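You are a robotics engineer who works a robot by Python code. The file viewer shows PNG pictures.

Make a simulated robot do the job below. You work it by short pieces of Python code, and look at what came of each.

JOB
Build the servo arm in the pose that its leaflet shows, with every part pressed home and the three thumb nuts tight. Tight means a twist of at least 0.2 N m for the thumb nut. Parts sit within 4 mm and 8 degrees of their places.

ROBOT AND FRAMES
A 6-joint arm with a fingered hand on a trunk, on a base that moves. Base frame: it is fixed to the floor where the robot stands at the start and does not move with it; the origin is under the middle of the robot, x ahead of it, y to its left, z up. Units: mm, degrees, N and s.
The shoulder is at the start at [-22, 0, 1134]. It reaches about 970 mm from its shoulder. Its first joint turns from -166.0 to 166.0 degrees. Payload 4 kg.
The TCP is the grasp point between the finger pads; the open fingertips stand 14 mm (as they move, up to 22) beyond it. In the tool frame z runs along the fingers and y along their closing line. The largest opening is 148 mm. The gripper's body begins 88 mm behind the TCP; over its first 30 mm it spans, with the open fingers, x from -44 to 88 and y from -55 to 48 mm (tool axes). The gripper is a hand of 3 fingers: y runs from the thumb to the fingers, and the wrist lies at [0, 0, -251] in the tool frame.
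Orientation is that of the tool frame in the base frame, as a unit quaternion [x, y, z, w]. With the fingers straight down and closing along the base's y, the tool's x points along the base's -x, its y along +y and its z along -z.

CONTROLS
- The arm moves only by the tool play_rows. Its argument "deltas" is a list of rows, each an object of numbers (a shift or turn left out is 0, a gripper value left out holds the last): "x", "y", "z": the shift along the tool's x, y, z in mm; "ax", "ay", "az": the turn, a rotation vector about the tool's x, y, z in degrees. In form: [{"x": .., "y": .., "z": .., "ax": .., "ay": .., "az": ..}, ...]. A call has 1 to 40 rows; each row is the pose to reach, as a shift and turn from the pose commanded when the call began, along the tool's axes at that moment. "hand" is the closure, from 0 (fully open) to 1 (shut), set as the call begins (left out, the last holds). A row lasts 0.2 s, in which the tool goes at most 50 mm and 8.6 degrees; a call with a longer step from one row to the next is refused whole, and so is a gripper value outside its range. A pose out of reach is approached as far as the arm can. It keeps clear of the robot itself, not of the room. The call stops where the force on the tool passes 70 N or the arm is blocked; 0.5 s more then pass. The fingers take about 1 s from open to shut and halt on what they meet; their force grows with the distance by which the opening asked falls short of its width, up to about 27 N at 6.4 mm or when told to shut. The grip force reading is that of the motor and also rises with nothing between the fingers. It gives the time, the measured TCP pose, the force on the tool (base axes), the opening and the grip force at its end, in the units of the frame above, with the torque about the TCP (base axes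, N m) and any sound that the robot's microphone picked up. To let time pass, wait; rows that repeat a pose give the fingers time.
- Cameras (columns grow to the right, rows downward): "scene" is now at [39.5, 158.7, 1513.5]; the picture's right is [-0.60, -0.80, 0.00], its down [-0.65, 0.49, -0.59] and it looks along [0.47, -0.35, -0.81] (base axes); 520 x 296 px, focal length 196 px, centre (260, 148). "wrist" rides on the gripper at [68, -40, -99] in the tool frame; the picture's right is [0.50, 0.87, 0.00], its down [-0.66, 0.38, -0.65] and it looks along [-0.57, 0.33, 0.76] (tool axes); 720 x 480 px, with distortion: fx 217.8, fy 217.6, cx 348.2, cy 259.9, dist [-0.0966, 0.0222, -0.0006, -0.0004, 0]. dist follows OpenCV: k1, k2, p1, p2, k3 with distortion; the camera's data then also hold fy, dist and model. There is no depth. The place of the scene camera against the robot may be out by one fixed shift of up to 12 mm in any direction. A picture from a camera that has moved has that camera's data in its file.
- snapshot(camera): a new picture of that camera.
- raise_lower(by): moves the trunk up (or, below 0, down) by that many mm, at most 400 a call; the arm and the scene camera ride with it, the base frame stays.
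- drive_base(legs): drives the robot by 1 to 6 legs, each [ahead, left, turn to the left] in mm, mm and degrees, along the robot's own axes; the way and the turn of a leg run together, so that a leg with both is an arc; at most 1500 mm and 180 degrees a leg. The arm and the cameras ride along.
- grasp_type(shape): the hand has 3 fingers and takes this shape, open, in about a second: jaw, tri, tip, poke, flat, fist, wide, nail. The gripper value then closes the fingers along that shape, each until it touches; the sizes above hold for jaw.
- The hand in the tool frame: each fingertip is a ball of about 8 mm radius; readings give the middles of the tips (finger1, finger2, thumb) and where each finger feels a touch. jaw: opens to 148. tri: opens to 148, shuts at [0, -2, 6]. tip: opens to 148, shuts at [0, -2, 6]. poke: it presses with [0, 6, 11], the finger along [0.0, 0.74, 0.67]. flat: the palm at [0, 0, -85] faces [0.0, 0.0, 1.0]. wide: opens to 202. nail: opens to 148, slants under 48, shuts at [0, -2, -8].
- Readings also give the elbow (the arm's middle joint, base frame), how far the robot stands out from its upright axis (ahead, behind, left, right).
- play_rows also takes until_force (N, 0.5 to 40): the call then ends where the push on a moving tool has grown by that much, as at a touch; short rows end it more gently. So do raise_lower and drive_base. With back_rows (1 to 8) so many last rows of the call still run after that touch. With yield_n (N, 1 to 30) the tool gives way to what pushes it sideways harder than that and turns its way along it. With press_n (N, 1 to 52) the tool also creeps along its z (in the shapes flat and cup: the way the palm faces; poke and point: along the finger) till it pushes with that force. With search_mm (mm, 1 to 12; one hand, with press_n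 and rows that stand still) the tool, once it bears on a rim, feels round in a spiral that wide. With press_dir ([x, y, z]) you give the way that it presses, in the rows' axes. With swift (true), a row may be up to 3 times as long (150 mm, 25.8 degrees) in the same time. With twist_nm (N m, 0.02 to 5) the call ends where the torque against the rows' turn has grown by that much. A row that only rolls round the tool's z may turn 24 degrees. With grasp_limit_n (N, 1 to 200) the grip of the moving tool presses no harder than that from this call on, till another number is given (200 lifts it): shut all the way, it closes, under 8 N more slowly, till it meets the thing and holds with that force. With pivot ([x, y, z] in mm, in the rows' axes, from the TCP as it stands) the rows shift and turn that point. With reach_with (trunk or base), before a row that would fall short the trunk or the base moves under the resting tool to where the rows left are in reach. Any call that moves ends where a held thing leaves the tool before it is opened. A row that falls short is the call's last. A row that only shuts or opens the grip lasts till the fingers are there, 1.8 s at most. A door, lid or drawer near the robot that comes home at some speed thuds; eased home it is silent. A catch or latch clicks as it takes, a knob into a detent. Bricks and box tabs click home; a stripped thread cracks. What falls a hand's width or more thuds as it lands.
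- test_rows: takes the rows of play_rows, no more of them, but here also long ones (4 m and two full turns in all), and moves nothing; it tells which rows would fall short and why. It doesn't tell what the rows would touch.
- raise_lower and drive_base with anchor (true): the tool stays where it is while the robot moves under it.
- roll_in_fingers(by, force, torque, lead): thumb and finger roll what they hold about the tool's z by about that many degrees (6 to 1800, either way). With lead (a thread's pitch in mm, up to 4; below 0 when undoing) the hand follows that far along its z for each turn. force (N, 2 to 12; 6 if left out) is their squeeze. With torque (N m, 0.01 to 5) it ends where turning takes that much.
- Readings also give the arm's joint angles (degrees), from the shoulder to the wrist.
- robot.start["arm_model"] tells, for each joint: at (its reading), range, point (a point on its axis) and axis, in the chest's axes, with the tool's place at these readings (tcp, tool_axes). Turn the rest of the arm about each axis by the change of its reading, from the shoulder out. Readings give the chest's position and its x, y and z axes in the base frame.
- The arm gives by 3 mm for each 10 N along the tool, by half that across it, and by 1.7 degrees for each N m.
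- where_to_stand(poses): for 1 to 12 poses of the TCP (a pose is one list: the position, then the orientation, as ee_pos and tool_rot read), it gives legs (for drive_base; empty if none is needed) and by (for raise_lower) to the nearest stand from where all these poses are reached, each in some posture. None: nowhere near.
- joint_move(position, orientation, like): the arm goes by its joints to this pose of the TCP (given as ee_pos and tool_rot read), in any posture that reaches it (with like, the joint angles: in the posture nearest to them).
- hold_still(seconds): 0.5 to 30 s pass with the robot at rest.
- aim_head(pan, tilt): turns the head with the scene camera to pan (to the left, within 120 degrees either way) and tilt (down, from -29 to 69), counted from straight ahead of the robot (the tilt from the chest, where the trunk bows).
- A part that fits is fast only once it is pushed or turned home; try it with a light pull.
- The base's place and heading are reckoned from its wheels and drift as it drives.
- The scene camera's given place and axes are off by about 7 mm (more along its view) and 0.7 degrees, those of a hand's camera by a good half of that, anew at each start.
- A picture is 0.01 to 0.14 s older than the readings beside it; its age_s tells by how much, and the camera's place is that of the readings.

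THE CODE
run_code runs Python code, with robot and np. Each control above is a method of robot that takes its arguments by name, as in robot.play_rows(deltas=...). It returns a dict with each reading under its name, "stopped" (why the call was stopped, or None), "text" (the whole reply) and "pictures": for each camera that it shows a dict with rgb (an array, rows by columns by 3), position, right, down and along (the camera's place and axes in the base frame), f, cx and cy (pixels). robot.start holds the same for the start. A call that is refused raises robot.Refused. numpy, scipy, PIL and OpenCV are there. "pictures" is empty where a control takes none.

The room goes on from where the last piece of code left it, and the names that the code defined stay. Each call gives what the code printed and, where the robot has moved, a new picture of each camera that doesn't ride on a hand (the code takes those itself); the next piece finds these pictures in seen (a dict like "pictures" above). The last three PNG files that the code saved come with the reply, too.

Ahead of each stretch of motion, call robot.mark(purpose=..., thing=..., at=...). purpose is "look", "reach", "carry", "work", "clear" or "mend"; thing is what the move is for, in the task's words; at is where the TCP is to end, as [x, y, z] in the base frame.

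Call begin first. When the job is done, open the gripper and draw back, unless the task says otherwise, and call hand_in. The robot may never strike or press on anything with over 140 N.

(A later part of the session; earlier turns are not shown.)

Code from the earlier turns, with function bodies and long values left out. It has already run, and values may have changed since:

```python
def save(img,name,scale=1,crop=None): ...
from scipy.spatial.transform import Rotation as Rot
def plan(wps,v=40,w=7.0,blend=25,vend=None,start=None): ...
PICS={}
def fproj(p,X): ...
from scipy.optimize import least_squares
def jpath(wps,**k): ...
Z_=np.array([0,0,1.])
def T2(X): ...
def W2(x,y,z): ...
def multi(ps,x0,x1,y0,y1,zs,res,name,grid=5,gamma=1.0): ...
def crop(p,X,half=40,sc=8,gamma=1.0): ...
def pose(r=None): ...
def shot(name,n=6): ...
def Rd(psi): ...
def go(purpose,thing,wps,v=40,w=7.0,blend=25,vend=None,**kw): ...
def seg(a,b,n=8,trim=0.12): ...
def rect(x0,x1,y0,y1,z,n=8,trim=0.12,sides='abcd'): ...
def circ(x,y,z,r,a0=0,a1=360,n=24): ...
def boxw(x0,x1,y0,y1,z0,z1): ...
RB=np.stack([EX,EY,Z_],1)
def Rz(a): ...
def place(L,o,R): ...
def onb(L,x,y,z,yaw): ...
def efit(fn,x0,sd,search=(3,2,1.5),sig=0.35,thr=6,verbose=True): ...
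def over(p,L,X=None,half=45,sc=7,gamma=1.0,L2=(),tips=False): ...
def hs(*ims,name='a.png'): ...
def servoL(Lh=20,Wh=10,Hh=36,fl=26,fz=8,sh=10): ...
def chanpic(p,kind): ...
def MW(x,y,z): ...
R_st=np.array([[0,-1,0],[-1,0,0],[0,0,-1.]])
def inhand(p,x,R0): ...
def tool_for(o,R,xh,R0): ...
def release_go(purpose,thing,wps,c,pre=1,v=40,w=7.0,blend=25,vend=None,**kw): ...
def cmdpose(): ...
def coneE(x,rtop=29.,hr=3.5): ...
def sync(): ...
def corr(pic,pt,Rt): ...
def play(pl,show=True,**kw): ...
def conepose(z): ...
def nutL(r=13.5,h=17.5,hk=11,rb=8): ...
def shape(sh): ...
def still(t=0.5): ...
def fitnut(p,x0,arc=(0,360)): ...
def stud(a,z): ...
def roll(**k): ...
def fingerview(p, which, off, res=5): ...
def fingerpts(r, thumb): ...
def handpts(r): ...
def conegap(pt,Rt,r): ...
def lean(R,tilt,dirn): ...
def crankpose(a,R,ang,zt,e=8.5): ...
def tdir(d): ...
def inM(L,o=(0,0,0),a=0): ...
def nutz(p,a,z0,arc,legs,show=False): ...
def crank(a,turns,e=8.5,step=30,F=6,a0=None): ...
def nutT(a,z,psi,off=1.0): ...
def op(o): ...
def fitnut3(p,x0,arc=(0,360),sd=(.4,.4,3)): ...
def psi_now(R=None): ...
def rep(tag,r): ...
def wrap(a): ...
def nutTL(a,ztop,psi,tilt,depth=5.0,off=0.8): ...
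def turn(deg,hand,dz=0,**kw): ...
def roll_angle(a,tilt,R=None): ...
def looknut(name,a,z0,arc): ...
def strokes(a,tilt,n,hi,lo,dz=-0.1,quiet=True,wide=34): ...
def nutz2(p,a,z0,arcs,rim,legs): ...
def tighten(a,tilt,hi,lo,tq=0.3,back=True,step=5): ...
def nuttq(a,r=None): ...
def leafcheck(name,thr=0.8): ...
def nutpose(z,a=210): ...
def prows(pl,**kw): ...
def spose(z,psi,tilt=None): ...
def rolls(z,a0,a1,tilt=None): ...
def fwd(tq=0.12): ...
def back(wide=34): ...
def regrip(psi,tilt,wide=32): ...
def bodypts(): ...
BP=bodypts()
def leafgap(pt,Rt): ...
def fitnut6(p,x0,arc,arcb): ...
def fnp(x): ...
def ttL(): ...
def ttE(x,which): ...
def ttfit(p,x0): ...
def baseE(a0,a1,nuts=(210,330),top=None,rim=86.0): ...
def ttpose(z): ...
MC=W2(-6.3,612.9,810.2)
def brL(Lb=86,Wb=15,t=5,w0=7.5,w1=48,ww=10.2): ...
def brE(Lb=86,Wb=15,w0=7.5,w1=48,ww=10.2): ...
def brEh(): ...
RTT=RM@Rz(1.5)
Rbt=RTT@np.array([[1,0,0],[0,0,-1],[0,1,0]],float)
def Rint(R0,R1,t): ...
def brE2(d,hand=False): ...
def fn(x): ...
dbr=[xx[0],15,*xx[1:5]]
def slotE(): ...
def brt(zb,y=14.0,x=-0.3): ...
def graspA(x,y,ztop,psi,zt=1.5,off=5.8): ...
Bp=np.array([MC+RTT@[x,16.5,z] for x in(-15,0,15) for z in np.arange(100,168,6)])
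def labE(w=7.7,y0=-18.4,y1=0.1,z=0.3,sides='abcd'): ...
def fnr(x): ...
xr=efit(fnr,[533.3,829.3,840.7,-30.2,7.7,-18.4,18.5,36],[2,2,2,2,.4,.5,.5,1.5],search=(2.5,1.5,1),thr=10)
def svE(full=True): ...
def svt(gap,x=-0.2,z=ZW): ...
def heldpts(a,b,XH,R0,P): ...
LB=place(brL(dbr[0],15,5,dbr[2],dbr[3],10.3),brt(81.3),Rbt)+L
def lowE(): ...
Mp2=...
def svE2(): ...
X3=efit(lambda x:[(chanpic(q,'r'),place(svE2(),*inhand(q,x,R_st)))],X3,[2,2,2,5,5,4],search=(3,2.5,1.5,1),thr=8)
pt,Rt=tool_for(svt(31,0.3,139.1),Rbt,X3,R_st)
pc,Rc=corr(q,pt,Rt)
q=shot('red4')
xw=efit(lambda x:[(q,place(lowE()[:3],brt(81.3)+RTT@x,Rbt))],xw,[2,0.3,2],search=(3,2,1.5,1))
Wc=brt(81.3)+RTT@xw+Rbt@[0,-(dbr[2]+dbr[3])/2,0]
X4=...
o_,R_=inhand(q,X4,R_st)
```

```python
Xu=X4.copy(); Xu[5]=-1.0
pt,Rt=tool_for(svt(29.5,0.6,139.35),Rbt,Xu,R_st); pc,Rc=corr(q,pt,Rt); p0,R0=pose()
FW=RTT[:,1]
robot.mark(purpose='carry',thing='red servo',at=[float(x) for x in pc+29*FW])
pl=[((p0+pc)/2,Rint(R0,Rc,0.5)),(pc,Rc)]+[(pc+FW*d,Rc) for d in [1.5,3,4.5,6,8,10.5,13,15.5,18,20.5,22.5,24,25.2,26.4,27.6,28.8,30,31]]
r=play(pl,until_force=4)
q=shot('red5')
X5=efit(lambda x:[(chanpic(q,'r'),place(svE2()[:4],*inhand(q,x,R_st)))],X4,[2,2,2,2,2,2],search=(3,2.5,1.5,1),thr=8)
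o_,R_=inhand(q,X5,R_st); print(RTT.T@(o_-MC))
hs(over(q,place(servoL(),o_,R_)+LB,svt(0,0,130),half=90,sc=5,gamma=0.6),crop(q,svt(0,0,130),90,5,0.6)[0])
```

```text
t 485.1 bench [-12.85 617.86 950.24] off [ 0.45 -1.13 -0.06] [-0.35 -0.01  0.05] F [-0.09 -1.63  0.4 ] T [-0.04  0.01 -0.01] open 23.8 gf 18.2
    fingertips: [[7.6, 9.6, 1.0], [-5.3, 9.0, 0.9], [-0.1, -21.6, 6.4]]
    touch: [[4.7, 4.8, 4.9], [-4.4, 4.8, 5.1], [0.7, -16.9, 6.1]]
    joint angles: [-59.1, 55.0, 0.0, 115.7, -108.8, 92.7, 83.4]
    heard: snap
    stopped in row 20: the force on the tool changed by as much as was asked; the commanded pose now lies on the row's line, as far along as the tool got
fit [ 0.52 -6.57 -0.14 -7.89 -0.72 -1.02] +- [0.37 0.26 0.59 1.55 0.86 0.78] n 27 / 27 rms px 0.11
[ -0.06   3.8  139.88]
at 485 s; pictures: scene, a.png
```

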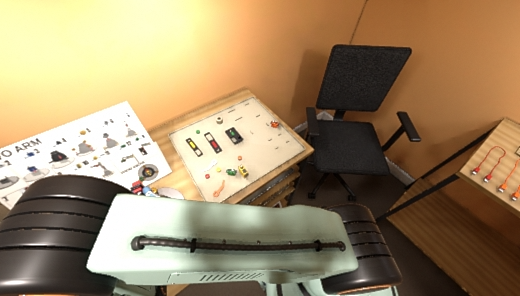

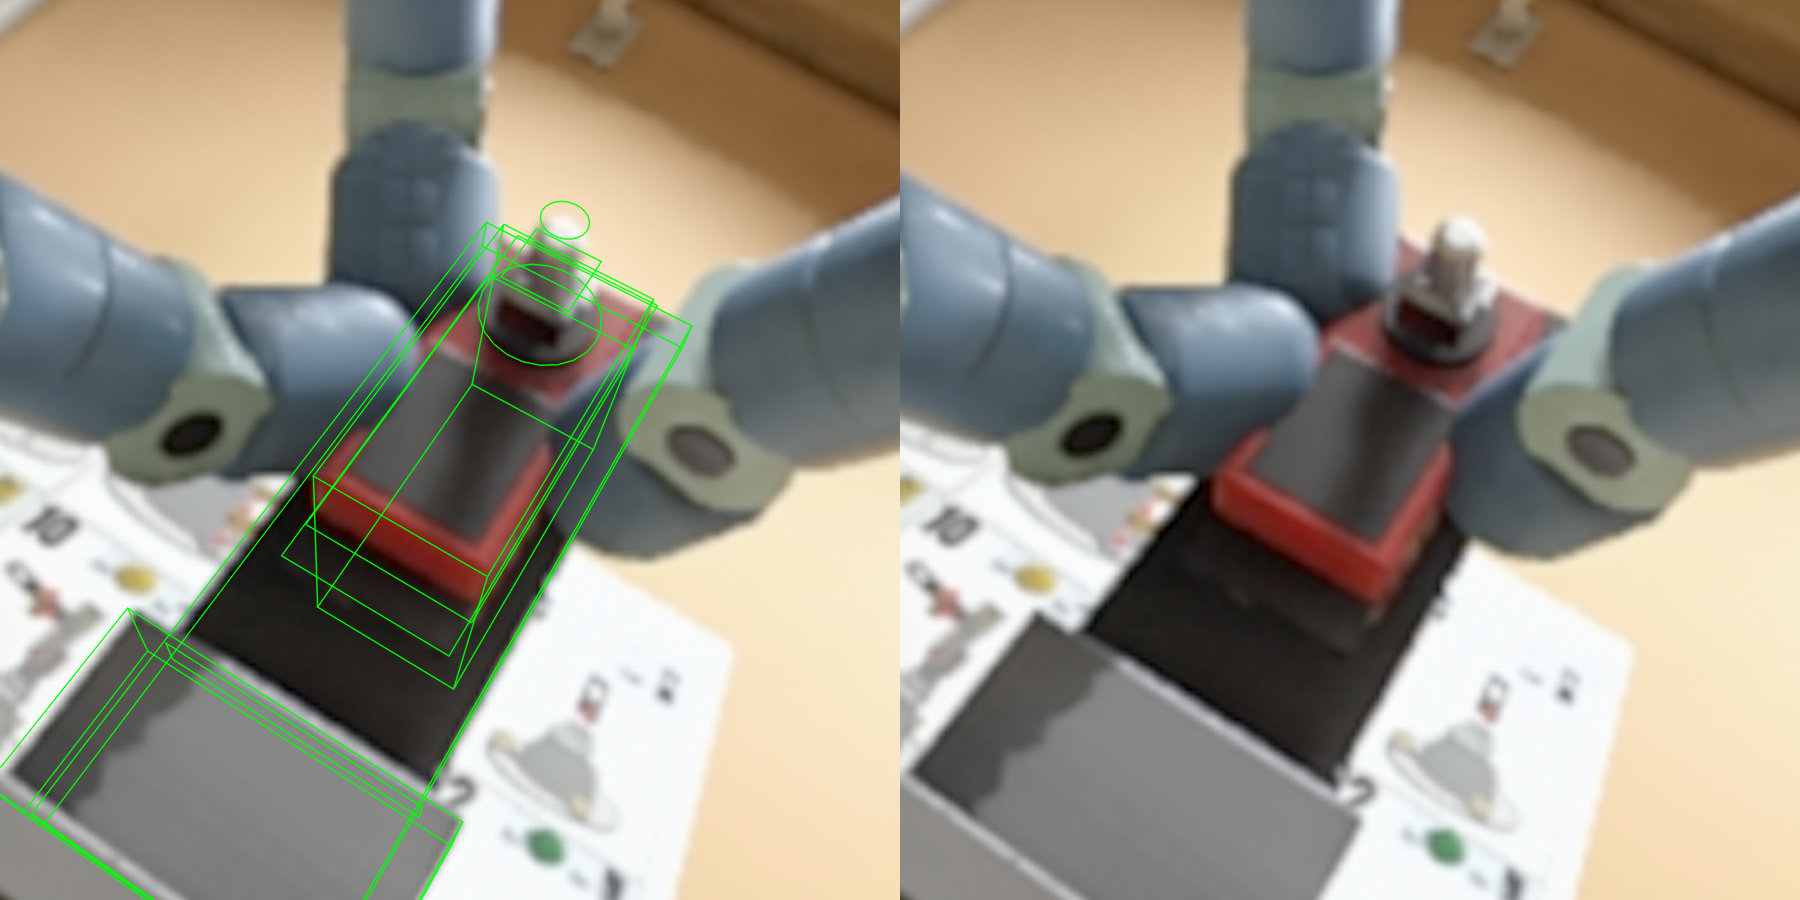

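```python
for k in ['tray0','tray1','tt0','tt1','blue0','cone0','n1a','n2a','n3a','red0','br3']: print(k,T2(PICS[k]['position']),np.round(fproj(PICS[k],W2(289.6,753.5,810))[0]))
multi([PICS[k] for k in('tray1','tt0','cone0')],255,325,690,850,[810],7,'a.png',grid=10,gamma=0.8)
```

```text
tray0 [ 251.98  537.88 1126.24] [343. 164.]
tray1 [ 420.63  694.09 1093.59] [457. 189.]
tt0 [383.4  785.71 973.96] [525.   5.]
tt1 [382.45 786.74 942.92] [588. -36.]
blue0 [382.03 628.32 984.31] [364. 263.]
cone0 [524.17 544.49 926.76] [425. 371.]
n1a [206.15 858.03 950.98] [100. 127.]
n2a [592.49 717.19 954.89] [495. 327.]
n3a [413.51 532.   936.6 ] [290. 345.]
red0 [531.52 757.22 967.86] [832.  45.]
br3 [439.74 769.02 974.9 ] [618.  35.]
at 485 s; pictures: a.png
```

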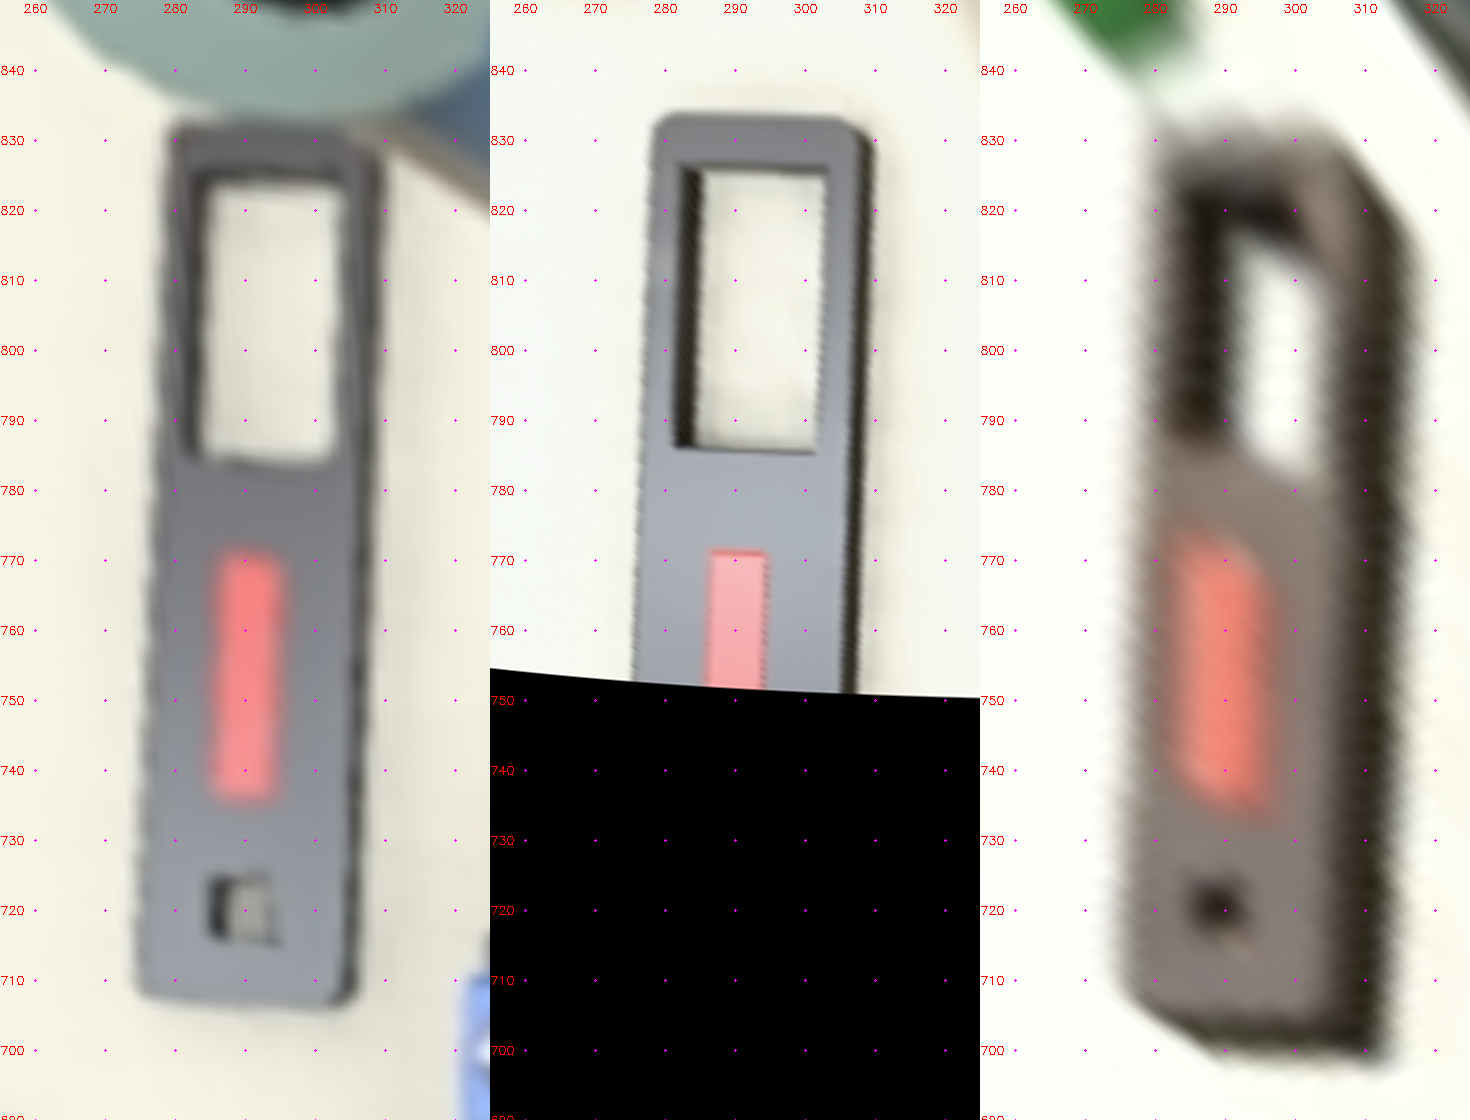

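```python
p0,R0=pose()
Rl=Rd(30-1.7)
release_go('clear','red servo',[(p0-18*FW,R0),(p0-40*FW+W2(8,0,8),Rint(R0,Rl,0.08))],op(44),pre=1,v=25,blend=10)
q=shot('red6')
def svF(): 
    w,y0,y1=xr[4],xr[5],xr[5]+xr[6]; return labE(w,y0,y1)
xs6=efit(lambda x:[(chanpic(q,'r'),place(svF(),svt(0)+RTT@x[:3],Rot.from_rotvec(RTT@x[3:],degrees=True).as_matrix()@Rbt))],np.zeros(6),[2,2,2,.5,.5,.5],search=(3,2.5,1.5,1),thr=8)
def shaftL(): return [circ(0,10,1,6.5),circ(0,10,15,2.5)]+rect(-4,4,6,14,7,2,0)+rect(-4,4,6,14,1,2,0)
hs(over(q,place(svF()+shaftL(),svt(0)+RTT@xs6[:3],Rbt)+LB,svt(0,0,135),half=70,sc=6,gamma=0.6),crop(q,svt(0,0,135),70,6,0.6)[0])
```

```text
t 487.2 bench [ -8.31 577.75 959.12] off [ 0.54 -1.4   0.83] [0.02 0.06 0.12] F [ 0.97  0.33 -0.1 ] T [0.01 0.02 0.01] open 44.4 gf 0.0
    fingertips: [[26.9, 15.2, 6.1], [-26.2, 15.2, 6.2], [-0.1, -30.1, 6.0]]
    joint angles: [-63.6, 48.7, 0.0, 124.2, -106.2, 87.3, 82.8]
fit [-0.01  0.37  0.71  0.04  0.06 -0.14] +- [0.19 0.69 0.16 0.49 0.38 0.49] n 32 / 32 rms px 0.09
at 487 s; pictures: scene, a.png
```

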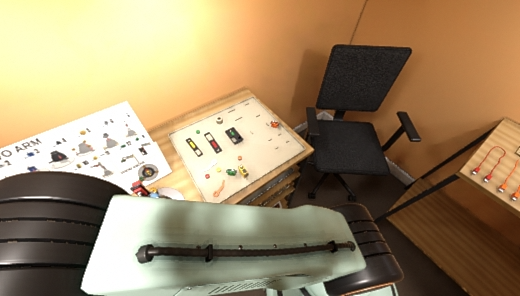

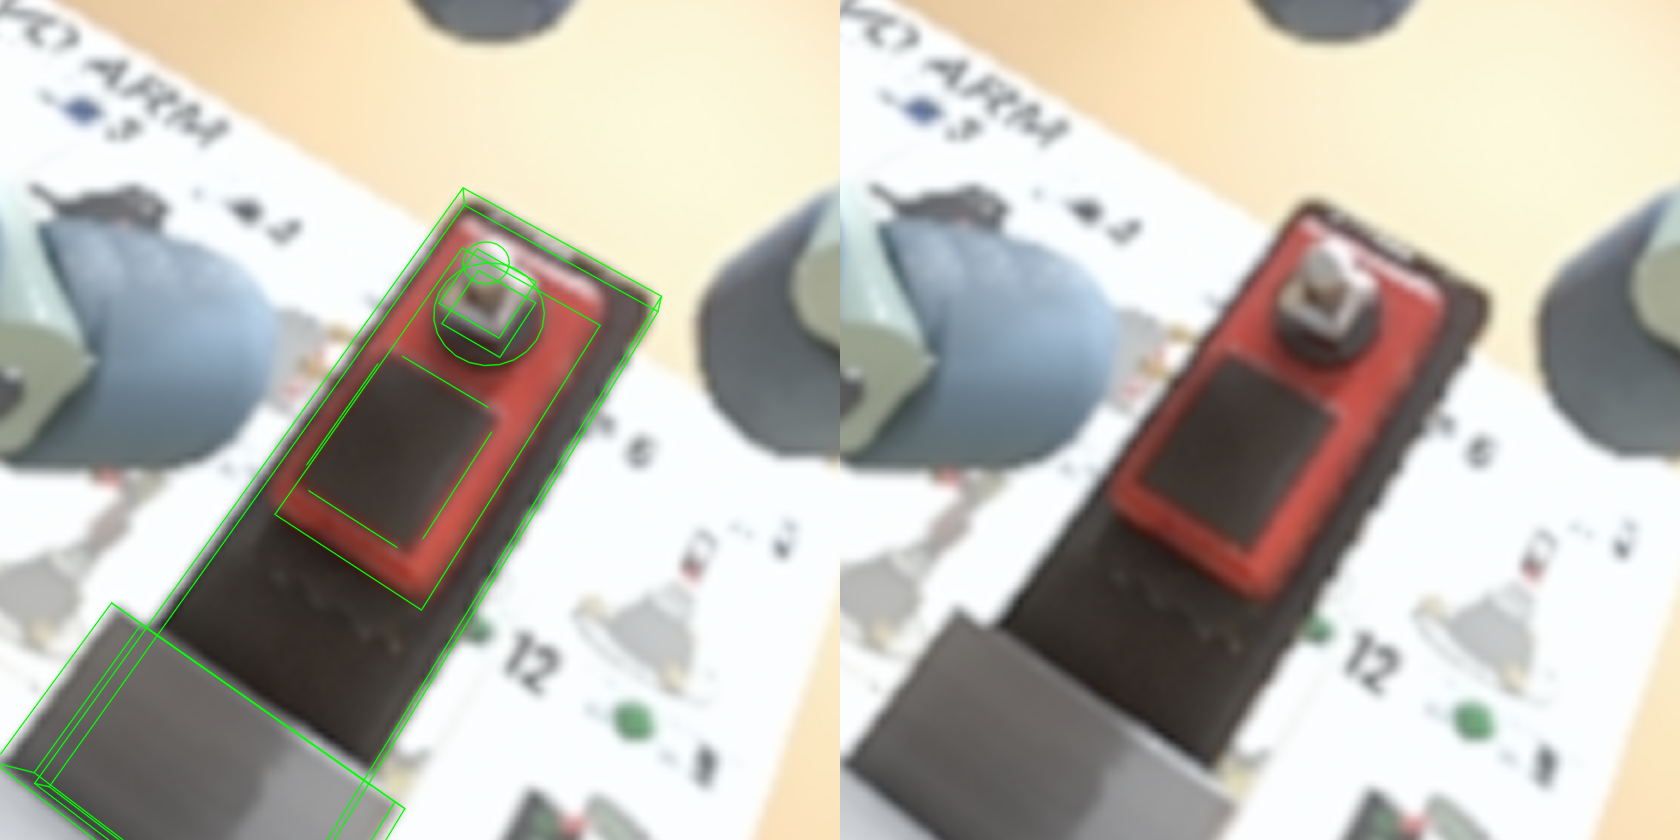

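```python
SVP=np.array([svt(0)+Rbt@[x,y,z] for x in(-10,10) for y in(-20,0,20) for z in(0,-37)]+[svt(0)+Rbt@[0,10,15]])
Mp=np.vstack([Mp2,Bp,SVP])
def clear(wps,r=30,held_=None,n=None,**k):
    out=[]
    for a,b in plan(wps,**k)[:n]:
        Q=a+np.vstack([BP[::3],handpts(r)[::4]])@b.T
        if held_ is not None: Q=np.vstack([Q,heldpts(a,b,*held_)])
        out.append(np.linalg.norm(Q[:,None]-Mp,axis=2).min())
    return np.round(out)
def jinfo(wps,**k):
    J=jpath(wps,**k); print('rows',len(J),'minJ5',np.abs(J[:,4]).min().round(),'steps',np.abs(np.diff(J[:,:6],axis=0)).max(0).round(),'J6',J[:,5].min().round(),J[:,5].max().round(),'end',J[-1].round())
p0,R0=pose()
pg=W2(288.8,720.3,0)+RB@Rz(-1.7)@[0,5.2,0]
wps=[(MW(55,-35,175),Rint(R0,Rl,0.55)),(W2(140,630,960),Rint(R0,Rl,0.92)),(pg+W2(-15,-10,890),Rl),(pg+848*Z_,Rl)]
jinfo(wps,blend=40); print(clear(wps,n=12,blend=40))
go('reach','red-stripe link',wps,blend=40,hand=op(42))
q=shot('rl0'); save(q['rgb'][::-1,::-1].copy(),'b.png',2)
def lkL(d):
    Wb,e,Lt,w0,w1,ww,h,t=d   # origin: hole centre on the top face, y toward the window
    return boxw(-Wb,Wb,-e,Lt,-t,0)+rect(-ww,ww,w0,w1,0,2,0)+rect(-h,h,-h,h,0,2,0)
drl=[15,13,113.5,65.2,105.8,10.3,4.3,6]
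hs(over(q,onb(lkL(drl),288.8,720.3,810,-1.7),W2(289,755,810),half=110,sc=4,gamma=0.7,tips=True),crop(q,W2(289,755,810),110,4,0.7)[0])
```

```text
rows 19 minJ5 19.0 steps [ 6.  6.  5. 27.  9. 34.] J6 -118.0 81.0 end [  -1.   42.   93.   -0.   38. -118.    0.]
[19. 18. 20. 23. 25. 26. 30. 32. 34. 39. 53. 72.]
t 491.4 bench [289.83 724.82 847.39] off [ 0.88 -0.68 -0.61] [-0.07 -0.05 -0.04] F [0.19 0.13 0.3 ] T [-0.02  0.06  0.  ] open 40.9 gf 0.0
    fingertips: [[24.4, 15.6, 6.2], [-25.1, 14.5, 5.9], [0.2, -29.1, 6.3]]
    joint angles: [-0.5, 42.0, 0.0, 93.5, -0.2, 37.4, -117.8]
at 491 s; pictures: scene, b.png, a.png
```

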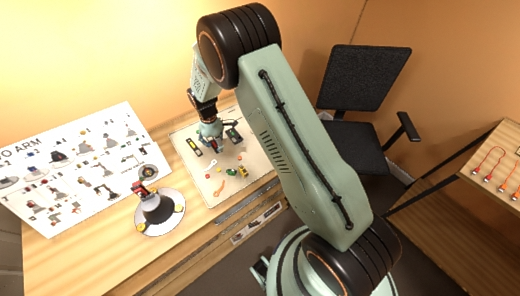

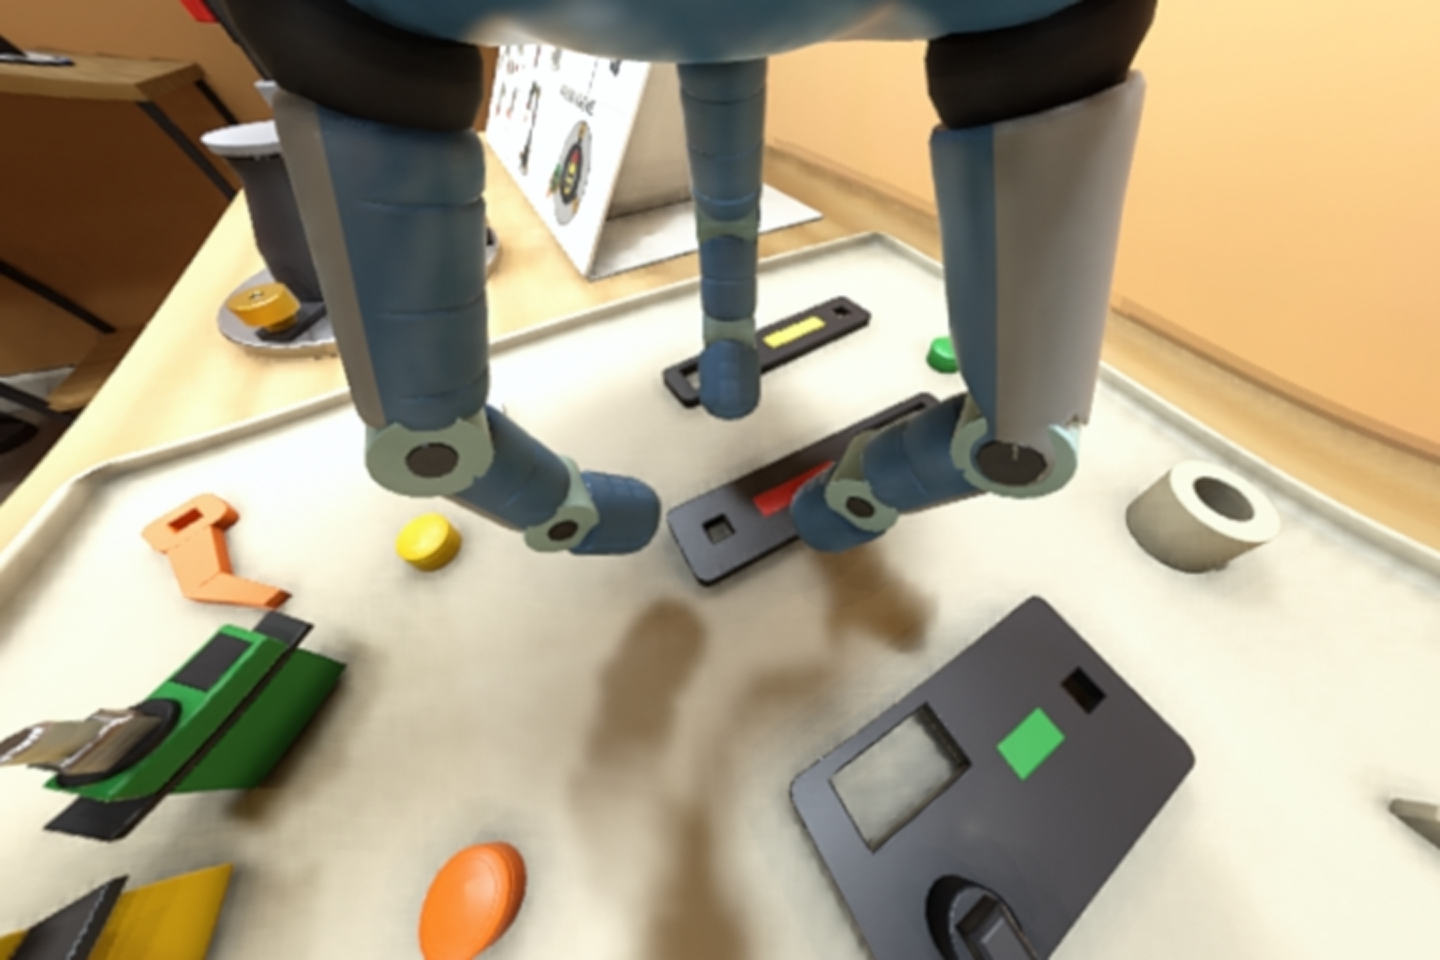

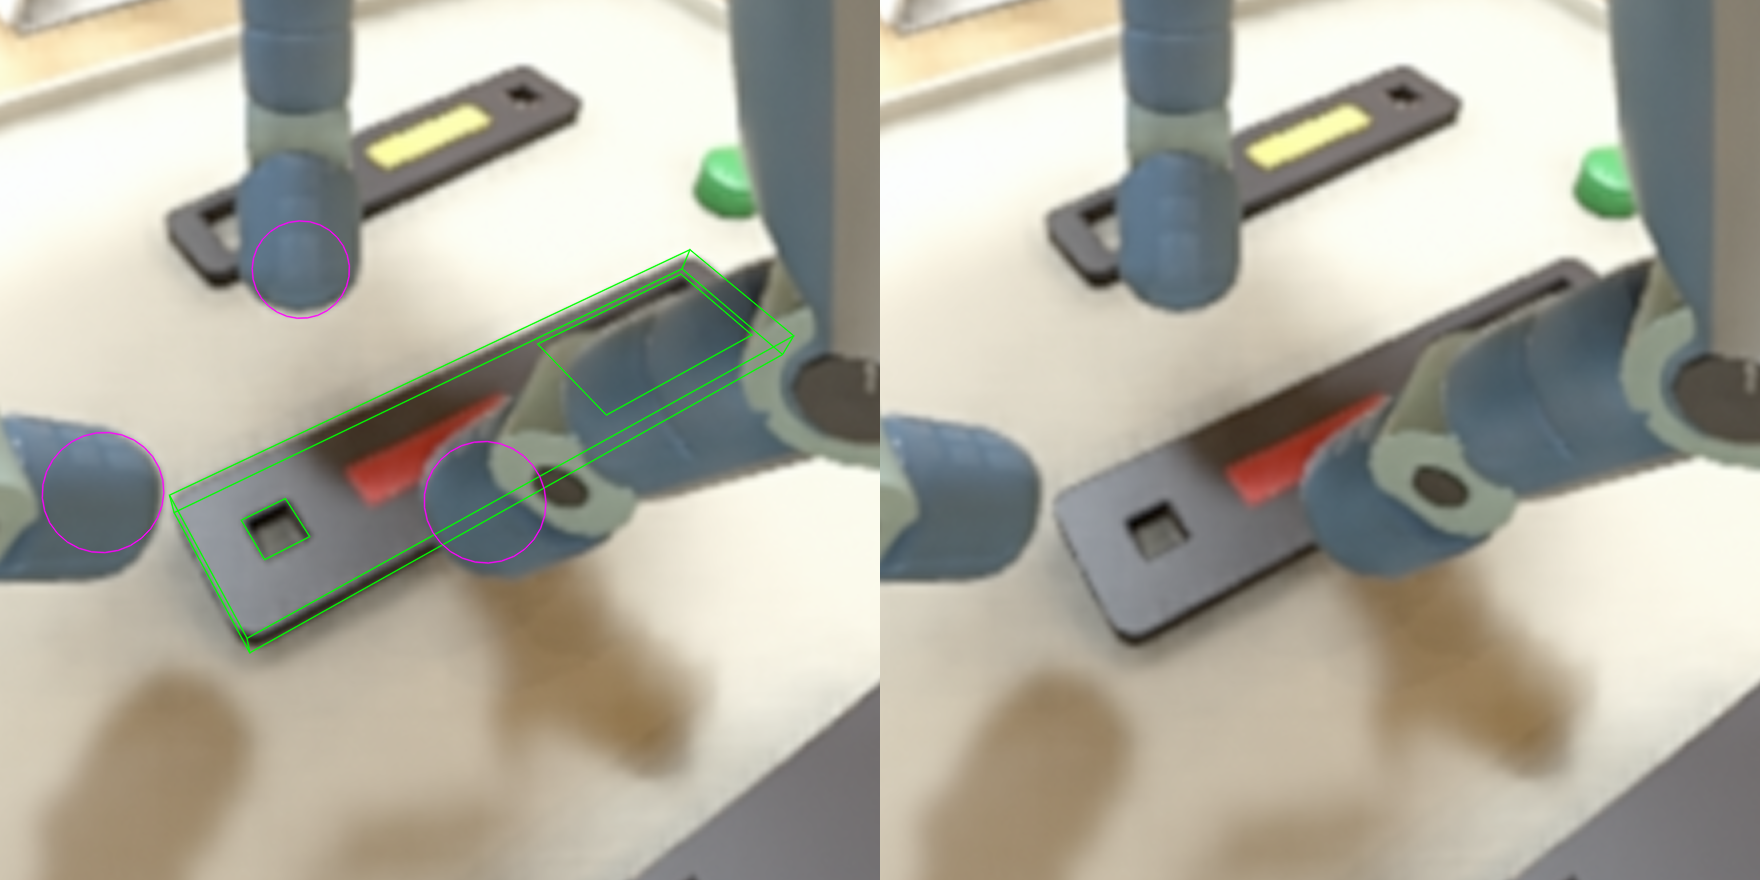

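```python
def rlE(d):
    Wb,e,Lt,w0,w1,ww,h,t=d
    return [seg((-Wb,-8,-.5),(-Wb,105,-.5),20,0),seg((Wb,-9,-t),(Wb,18,-t),8,0),seg((-11,-e,-.5),(11,-e,-.5),8,0)]+rect(-h,h,-h,h,0,4,0.2,'abcd')
def stE(w=4,y0=15.3,y1=51): return [seg((-w,y0+2,.2),(-w,y1-2,.2),10,0),seg((-w+1,y0,.2),(w-1,y0,.2),4,0)]
xl=efit(lambda x:[(q,onb(rlE(drl),*x[:4])),(chanpic(q,'r'),onb(stE(x[4],x[5]),*x[:4]))],[288.8,720.3,810,-1.7,4,15.3],[2,2,0.5,2,.3,1],search=(2.5,1.5,1))
pt=W2(*xl[:3])+RB@Rz(xl[3])@[0,5.0,0]; pt[2]=821; Rt=Rd(30+xl[3])
pc,Rc=corr(q,pt,Rt); p0,R0=pose()
robot.mark(purpose='reach',thing='red-stripe link',at=[float(x) for x in pc-3*Z_])
pl=plan([(pc,Rc)],v=8,vend=3)+[(pc-Z_*d,Rc) for d in(1,2,3,4,5)]
r=play(pl,until_force=2.5)
q1=shot('rl1')
xl1=efit(lambda x:[(q1,onb(rlE(drl)[1:]+[seg((-15,-8,-.5),(-15,8,-.5),5,0),seg((-15,35,-.5),(-15,105,-.5),14,0)],*x[:4])),(chanpic(q1,'r'),onb(stE(*xl[4:]),*x[:4]))],xl[:4],[2,2,2,2],search=(2.5,1.5,1))
print((q1['tcp']-W2(*xl1[:3]))@(RB@Rz(xl1[3])))
hs(over(q1,onb(lkL(drl),*xl1[:4]),W2(289,745,810),half=110,sc=4,gamma=0.7,tips=True),crop(q1,W2(289,745,810),110,4,0.7)[0])
```

```text
fit [288.81 720.05 810.09  -2.29   4.19  16.29] +- [0.19 0.11 0.38 0.11 0.11 0.17] n 58 / 66 rms px 0.22
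t 494.1 bench [287.91 725.04 819.38] off [-0.06 -0.71  0.22] [-0.09 -0.05  0.05] F [0.65 0.39 0.2 ] T [-0.01  0.02  0.  ] open 42.0 gf 0.1
    fingertips: [[24.4, 15.6, 6.2], [-25.1, 13.8, 6.0], [0.2, -29.1, 6.3]]
    touch: [-, [-22.6, 14.5, 16.0], -]
    joint angles: [-0.7, 45.3, 0.0, 92.6, -0.2, 35.0, -117.0]
    stopped in row 10: the force on the tool changed by as much as was asked; the commanded pose now lies on the row's line, as far along as the tool got
fit [288.67 719.61 810.92  -2.32] +- [0.22 0.13 0.36 0.1 ] n 56 / 65 rms px 0.24
[-0.81  5.69  8.04]
at 494 s; pictures: scene, a.png
```

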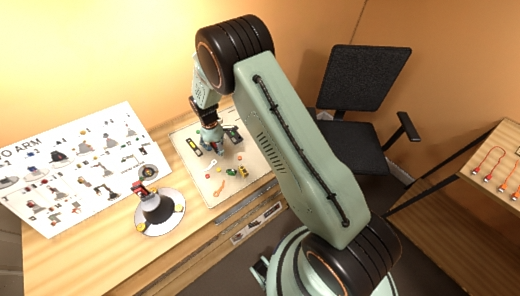

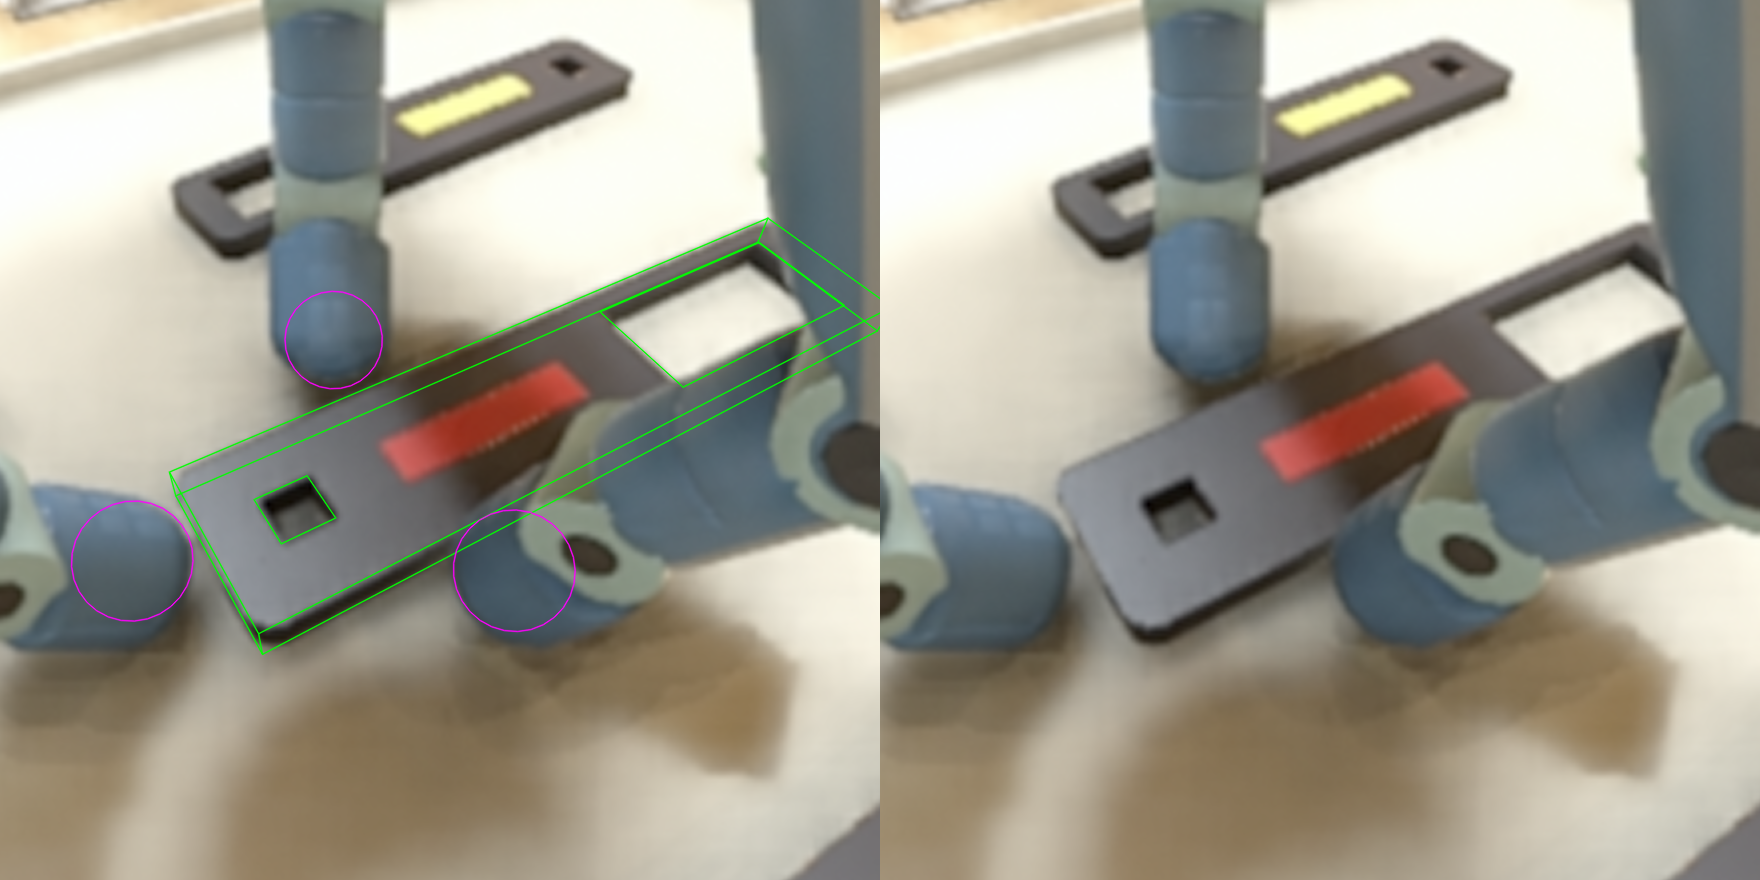

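```python
r=play([(pose()[0]+W2(0.6,-0.3,-0.5),pose()[1])],hand=1.0,grasp_limit_n=12)
q2=shot('rl2')
R_lk=q1['R'].T@(RB@Rz(xl1[3])); x0=np.r_[q1['R'].T@(W2(*xl1[:3])-q1['tcp']),0,0,0]
def rlH(d):
    Wb,e,Lt,w0,w1,ww,h,t=d
    return [seg((-Wb,-8,-.5),(-Wb,4,-.5),5,0),seg((-Wb,42,-.5),(-Wb,105,-.5),14,0),seg((Wb,-9,-t),(Wb,3,-t),6,0)]+rect(-h,h,-h,h,0,4,0.2,'abcd')+[seg((-4,w0,0),(8,w0,0),5,0),seg((-ww,w0+4,-t),(-ww,w1-8,-t),8,0)]
def stH(w=4.2,y0=16.3,y1=51.3): return [seg((-w,y0+2,.2),(-w,y1-2,.2),10,0),seg((-w+1,y0,.2),(w-1,y0,.2),4,0),seg((-w+1,y1,.2),(w-1,y1,.2),4,0),seg((w,y0+16,.2),(w,y1-2,.2),6,0)]
def fitlk(p,x0,sd=[3,3,3,4,4,3],search=(4,3,2,1.5,1)): return efit(lambda x:[(p,place(rlH(drl),*inhand(p,x,R_lk))),(chanpic(p,'r'),place(stH(),*inhand(p,x,R_lk)))],x0,sd,search=search)
XL1=fitlk(q1,x0,search=(2,1.5,1)); print(R_lk.T@XL1[3:])
XL2=fitlk(q2,XL1); print(R_lk.T@XL2[3:])
o_,R_=inhand(q2,XL2,R_lk)
hs(over(q2,place(rlH(drl)+stH(),o_,R_),W2(289,745,810),half=110,sc=4,gamma=0.7,tips=True),crop(q2,W2(289,745,810),110,4,0.7)[0])
```

```text
t 495.1 bench [289.17 724.3  819.23] off [ 0.6  -1.16  0.56] [-0.14 -0.07  0.05] F [-0.44  0.25  1.6 ] T [ 0.   -0.01 -0.01] open 32.3 gf 4.8
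    fingertips: [[19.7, 12.0, 4.8], [-21.0, 11.3, 5.3], [-0.3, -22.0, 5.9]]
    touch: [[15.3, 9.0, 8.9], [-17.7, 8.4, 9.0], [-2.7, -18.3, 9.3]]
    joint angles: [-0.6, 45.2, 0.0, 92.8, -0.2, 34.9, -117.1]
fit [ 4.13  2.57  9.96 -1.34 -1.07 -0.12] +- [0.3  0.19 0.52 0.48 0.47 0.23] n 77 / 78 rms px 0.24
[0.25 1.7  0.12]
fit [ 2.04  4.07  9.99 -1.7  -1.4   0.87] +- [0.32 0.2  0.53 0.52 0.54 0.25] n 71 / 78 rms px 0.23
[ 0.36  2.17 -0.87]
at 495 s; pictures: scene, a.png
```

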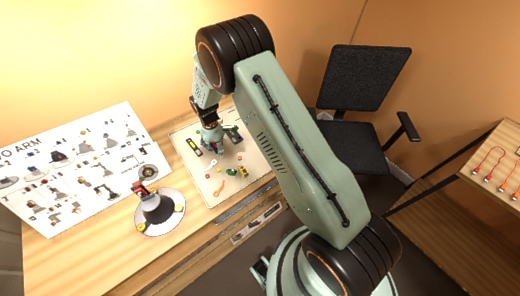

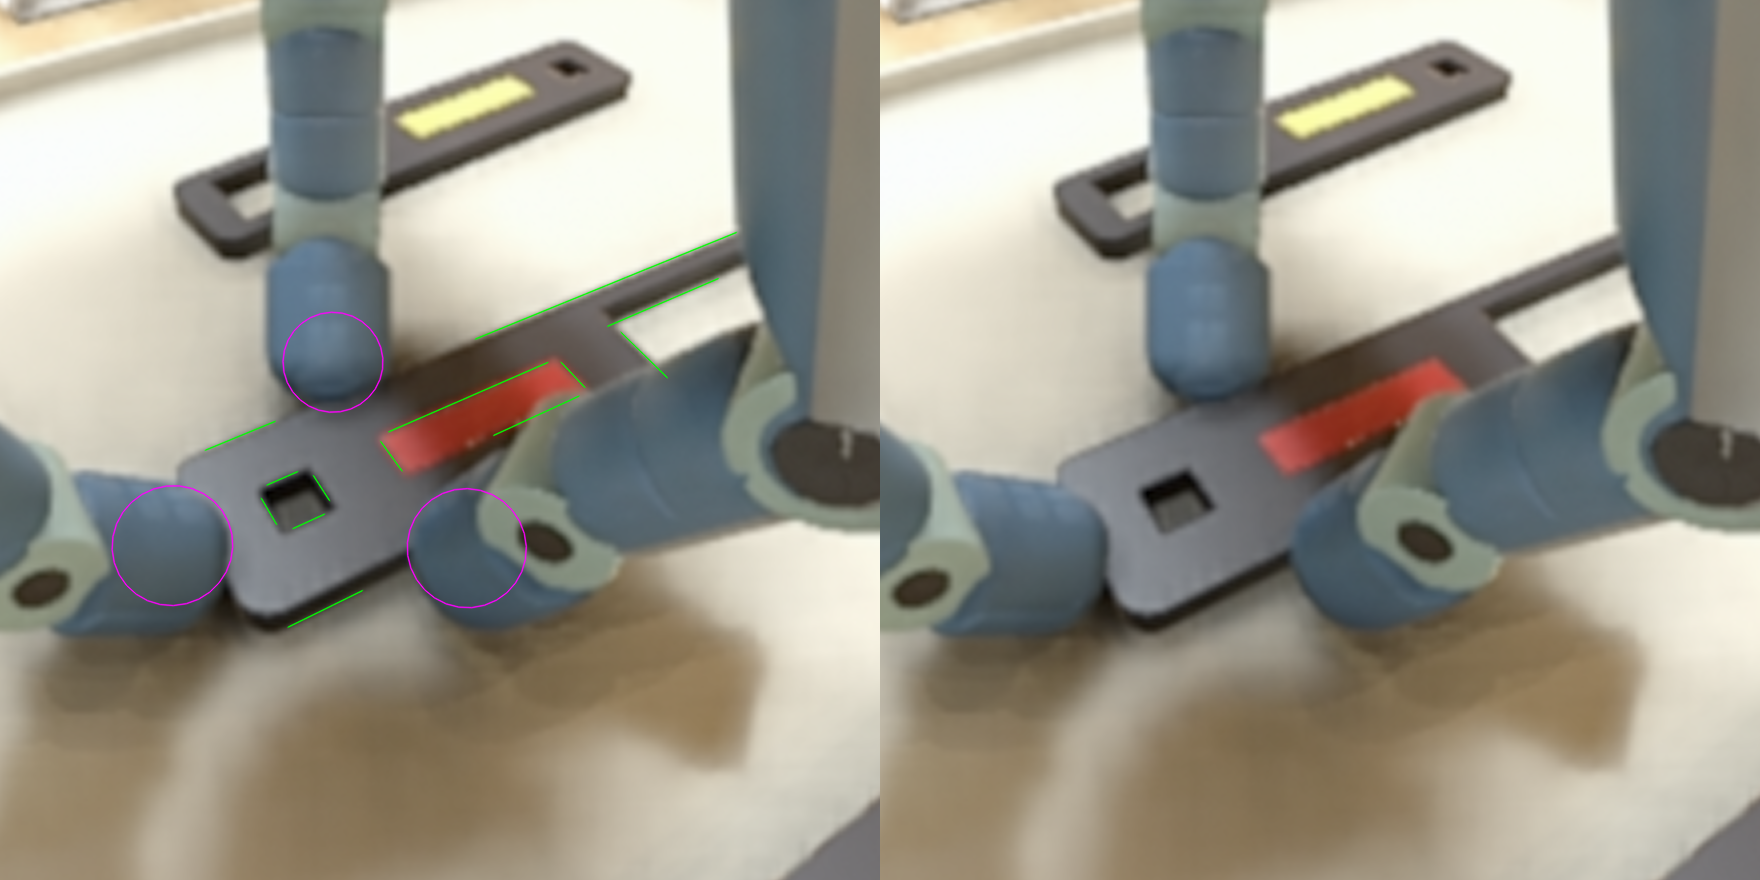

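```python
p0,R0=pose()
robot.mark(purpose='carry',thing='red-stripe link',at=[float(x) for x in p0+30*Z_])
r=play([(p0+Z_*d,R0) for d in(0.3,2,6,13,21,30)])
q=shot('rl3')
XL3=fitlk(q,XL2); print(R_lk.T@XL3[3:])
o_,R_=inhand(q,XL3,R_lk)
hs(over(q,place(rlH(drl)+stH(),o_,R_),o_+R_@[0,25,0],half=110,sc=4,gamma=0.7,tips=True),crop(q,o_+R_@[0,25,0],110,4,0.7)[0])
```

```text
t 496.8 bench [288.29 725.35 848.5 ] off [-0.28 -0.1  -0.17] [-0.02 -0.11  0.1 ] F [-0.56  0.43 -0.6 ] T [-0.01 -0.04 -0.02] open 27.1 gf 10.3
    fingertips: [[14.7, 8.0, 3.7], [-17.5, 10.9, 5.4], [-0.3, -19.1, 4.9]]
    touch: [[11.6, 8.0, 10.7], [-17.2, 6.4, 14.5], [-4.9, -20.2, 14.6]]
    joint angles: [-0.7, 41.9, 0.0, 93.4, -0.2, 37.5, -117.1]
fit [-2.19  4.34 15.62  1.15  0.46 -2.86] +- [0.53 0.3  0.88 0.73 0.81 0.4 ] n 29 / 78 rms px 0.27
[ 0.17 -1.22  2.86]
at 497 s; pictures: scene, a.png
```

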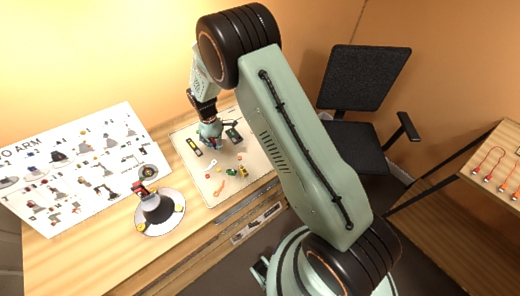

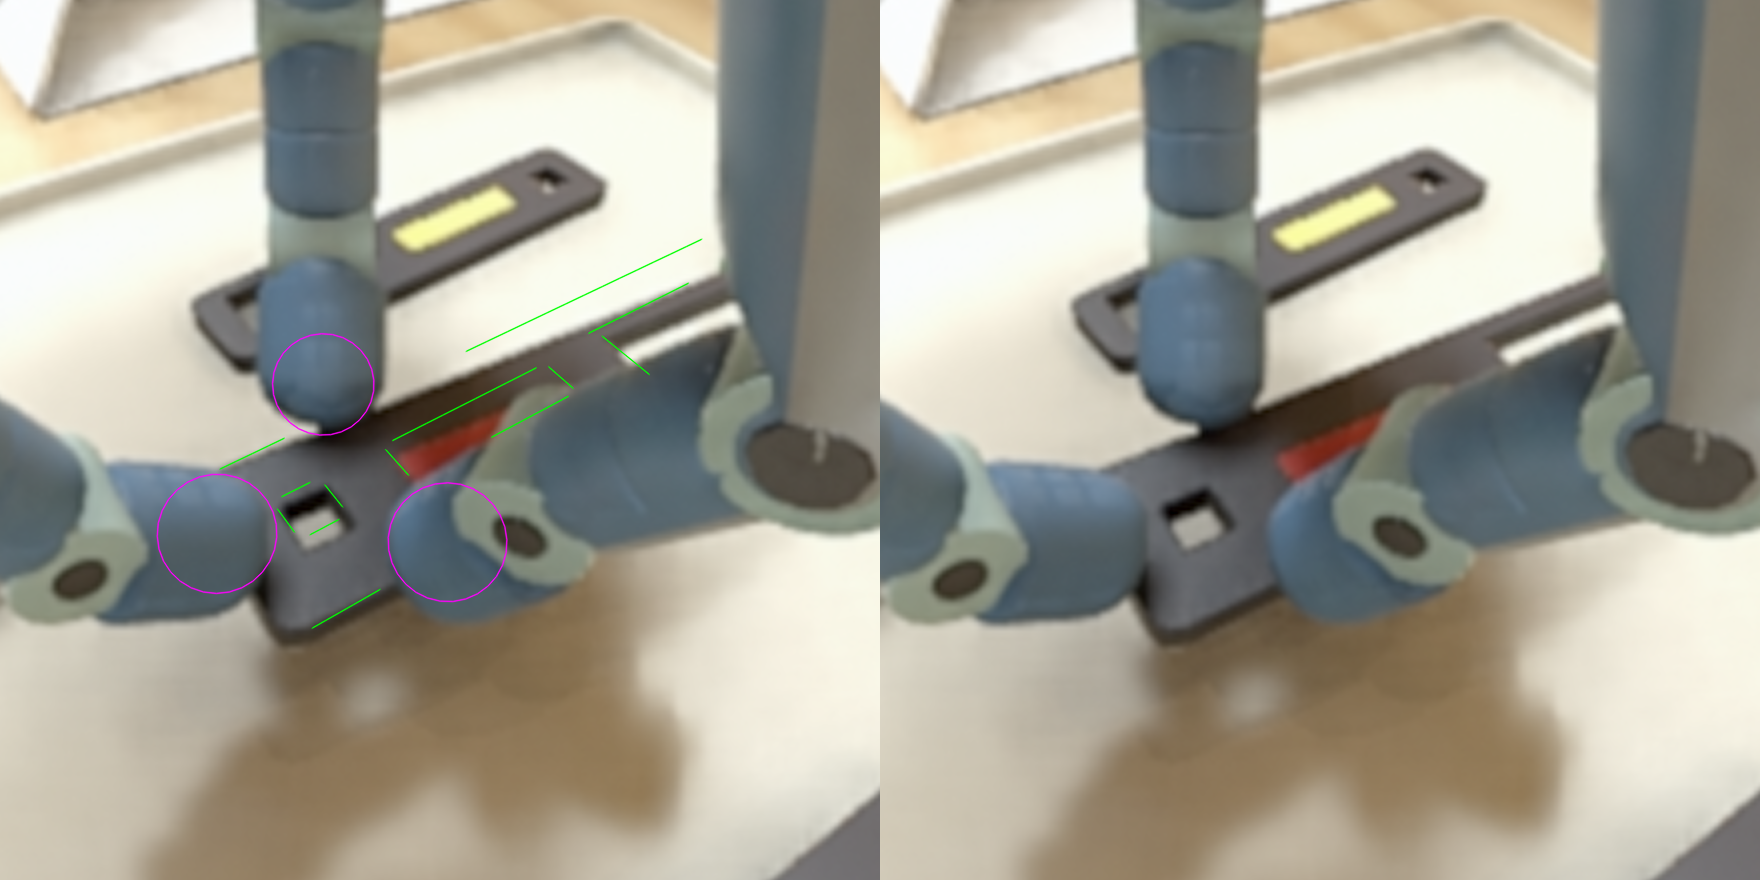

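```python
def pick(p,Xc,half,sc,pts):
    t,M=crop(p,Xc,half,sc); return (np.array(pts,float)-M[:,2])@np.linalg.inv(M[:,:2]).T
Xc=o_+R_@[0,25,0]
uv=pick(q,Xc,110,4,[(283,505),(328,487),(353,522),(306,551),(396,456),(602,340),(283,627)])
P3=np.array([(-4.3,-4.3,0),(-4.3,4.3,0),(4.3,4.3,0),(4.3,-4.3,0),(-4.2,16.3,0),(-10.3,65.2,0),(14.3,-12.3,-.5)])
def ff(x):
    o,R=inhand(q,x,R_lk); return np.r_[(fproj(q,o+P3@R.T)-uv).ravel()/0.5,(x-XL2)/[5,5,5,10,10,10]]
z=least_squares(ff,XL2); XL3=z.x; print(XL3,R_lk.T@XL3[3:],np.abs(z.fun).max())
XL3=efit(lambda x:[(q,place([rlH(drl)[i] for i in(1,2,3,4,5,6,8)],*inhand(q,x,R_lk))),(chanpic(q,'r'),place([seg((-4.2,18,.2),(-4.2,35,.2),6,0)],*inhand(q,x,R_lk)))],XL3,[2,2,2,3,3,3],search=(2,1.5,1))
o_,R_=inhand(q,XL3,R_lk); print(R_lk.T@XL3[3:]); print(T2(place([np.array([[-15,-13,-6],[15,-13,-6],[-15,113,-6],[15,113,-6.]])],o_,R_)[0]))
hs(over(q,place(lkL(drl),o_,R_),Xc,half=110,sc=4,gamma=0.7))
```

```text
[-1.66  2.7  16.01 -2.69 -0.17  1.16] [-1.2   2.41 -1.16] 1.9027833570275448
fit [-1.09  2.03 15.17 -3.87  2.99 -1.74] +- [0.37 0.22 0.65 1.34 1.08 0.81] n 48 / 50 rms px 0.16
[-4.53  1.85  1.73]
[[270.62 711.75 828.6 ]
 [300.6  711.43 827.61]
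 [271.62 837.36 818.77]
 [301.61 837.05 817.77]]
at 497 s; pictures: a.png
```

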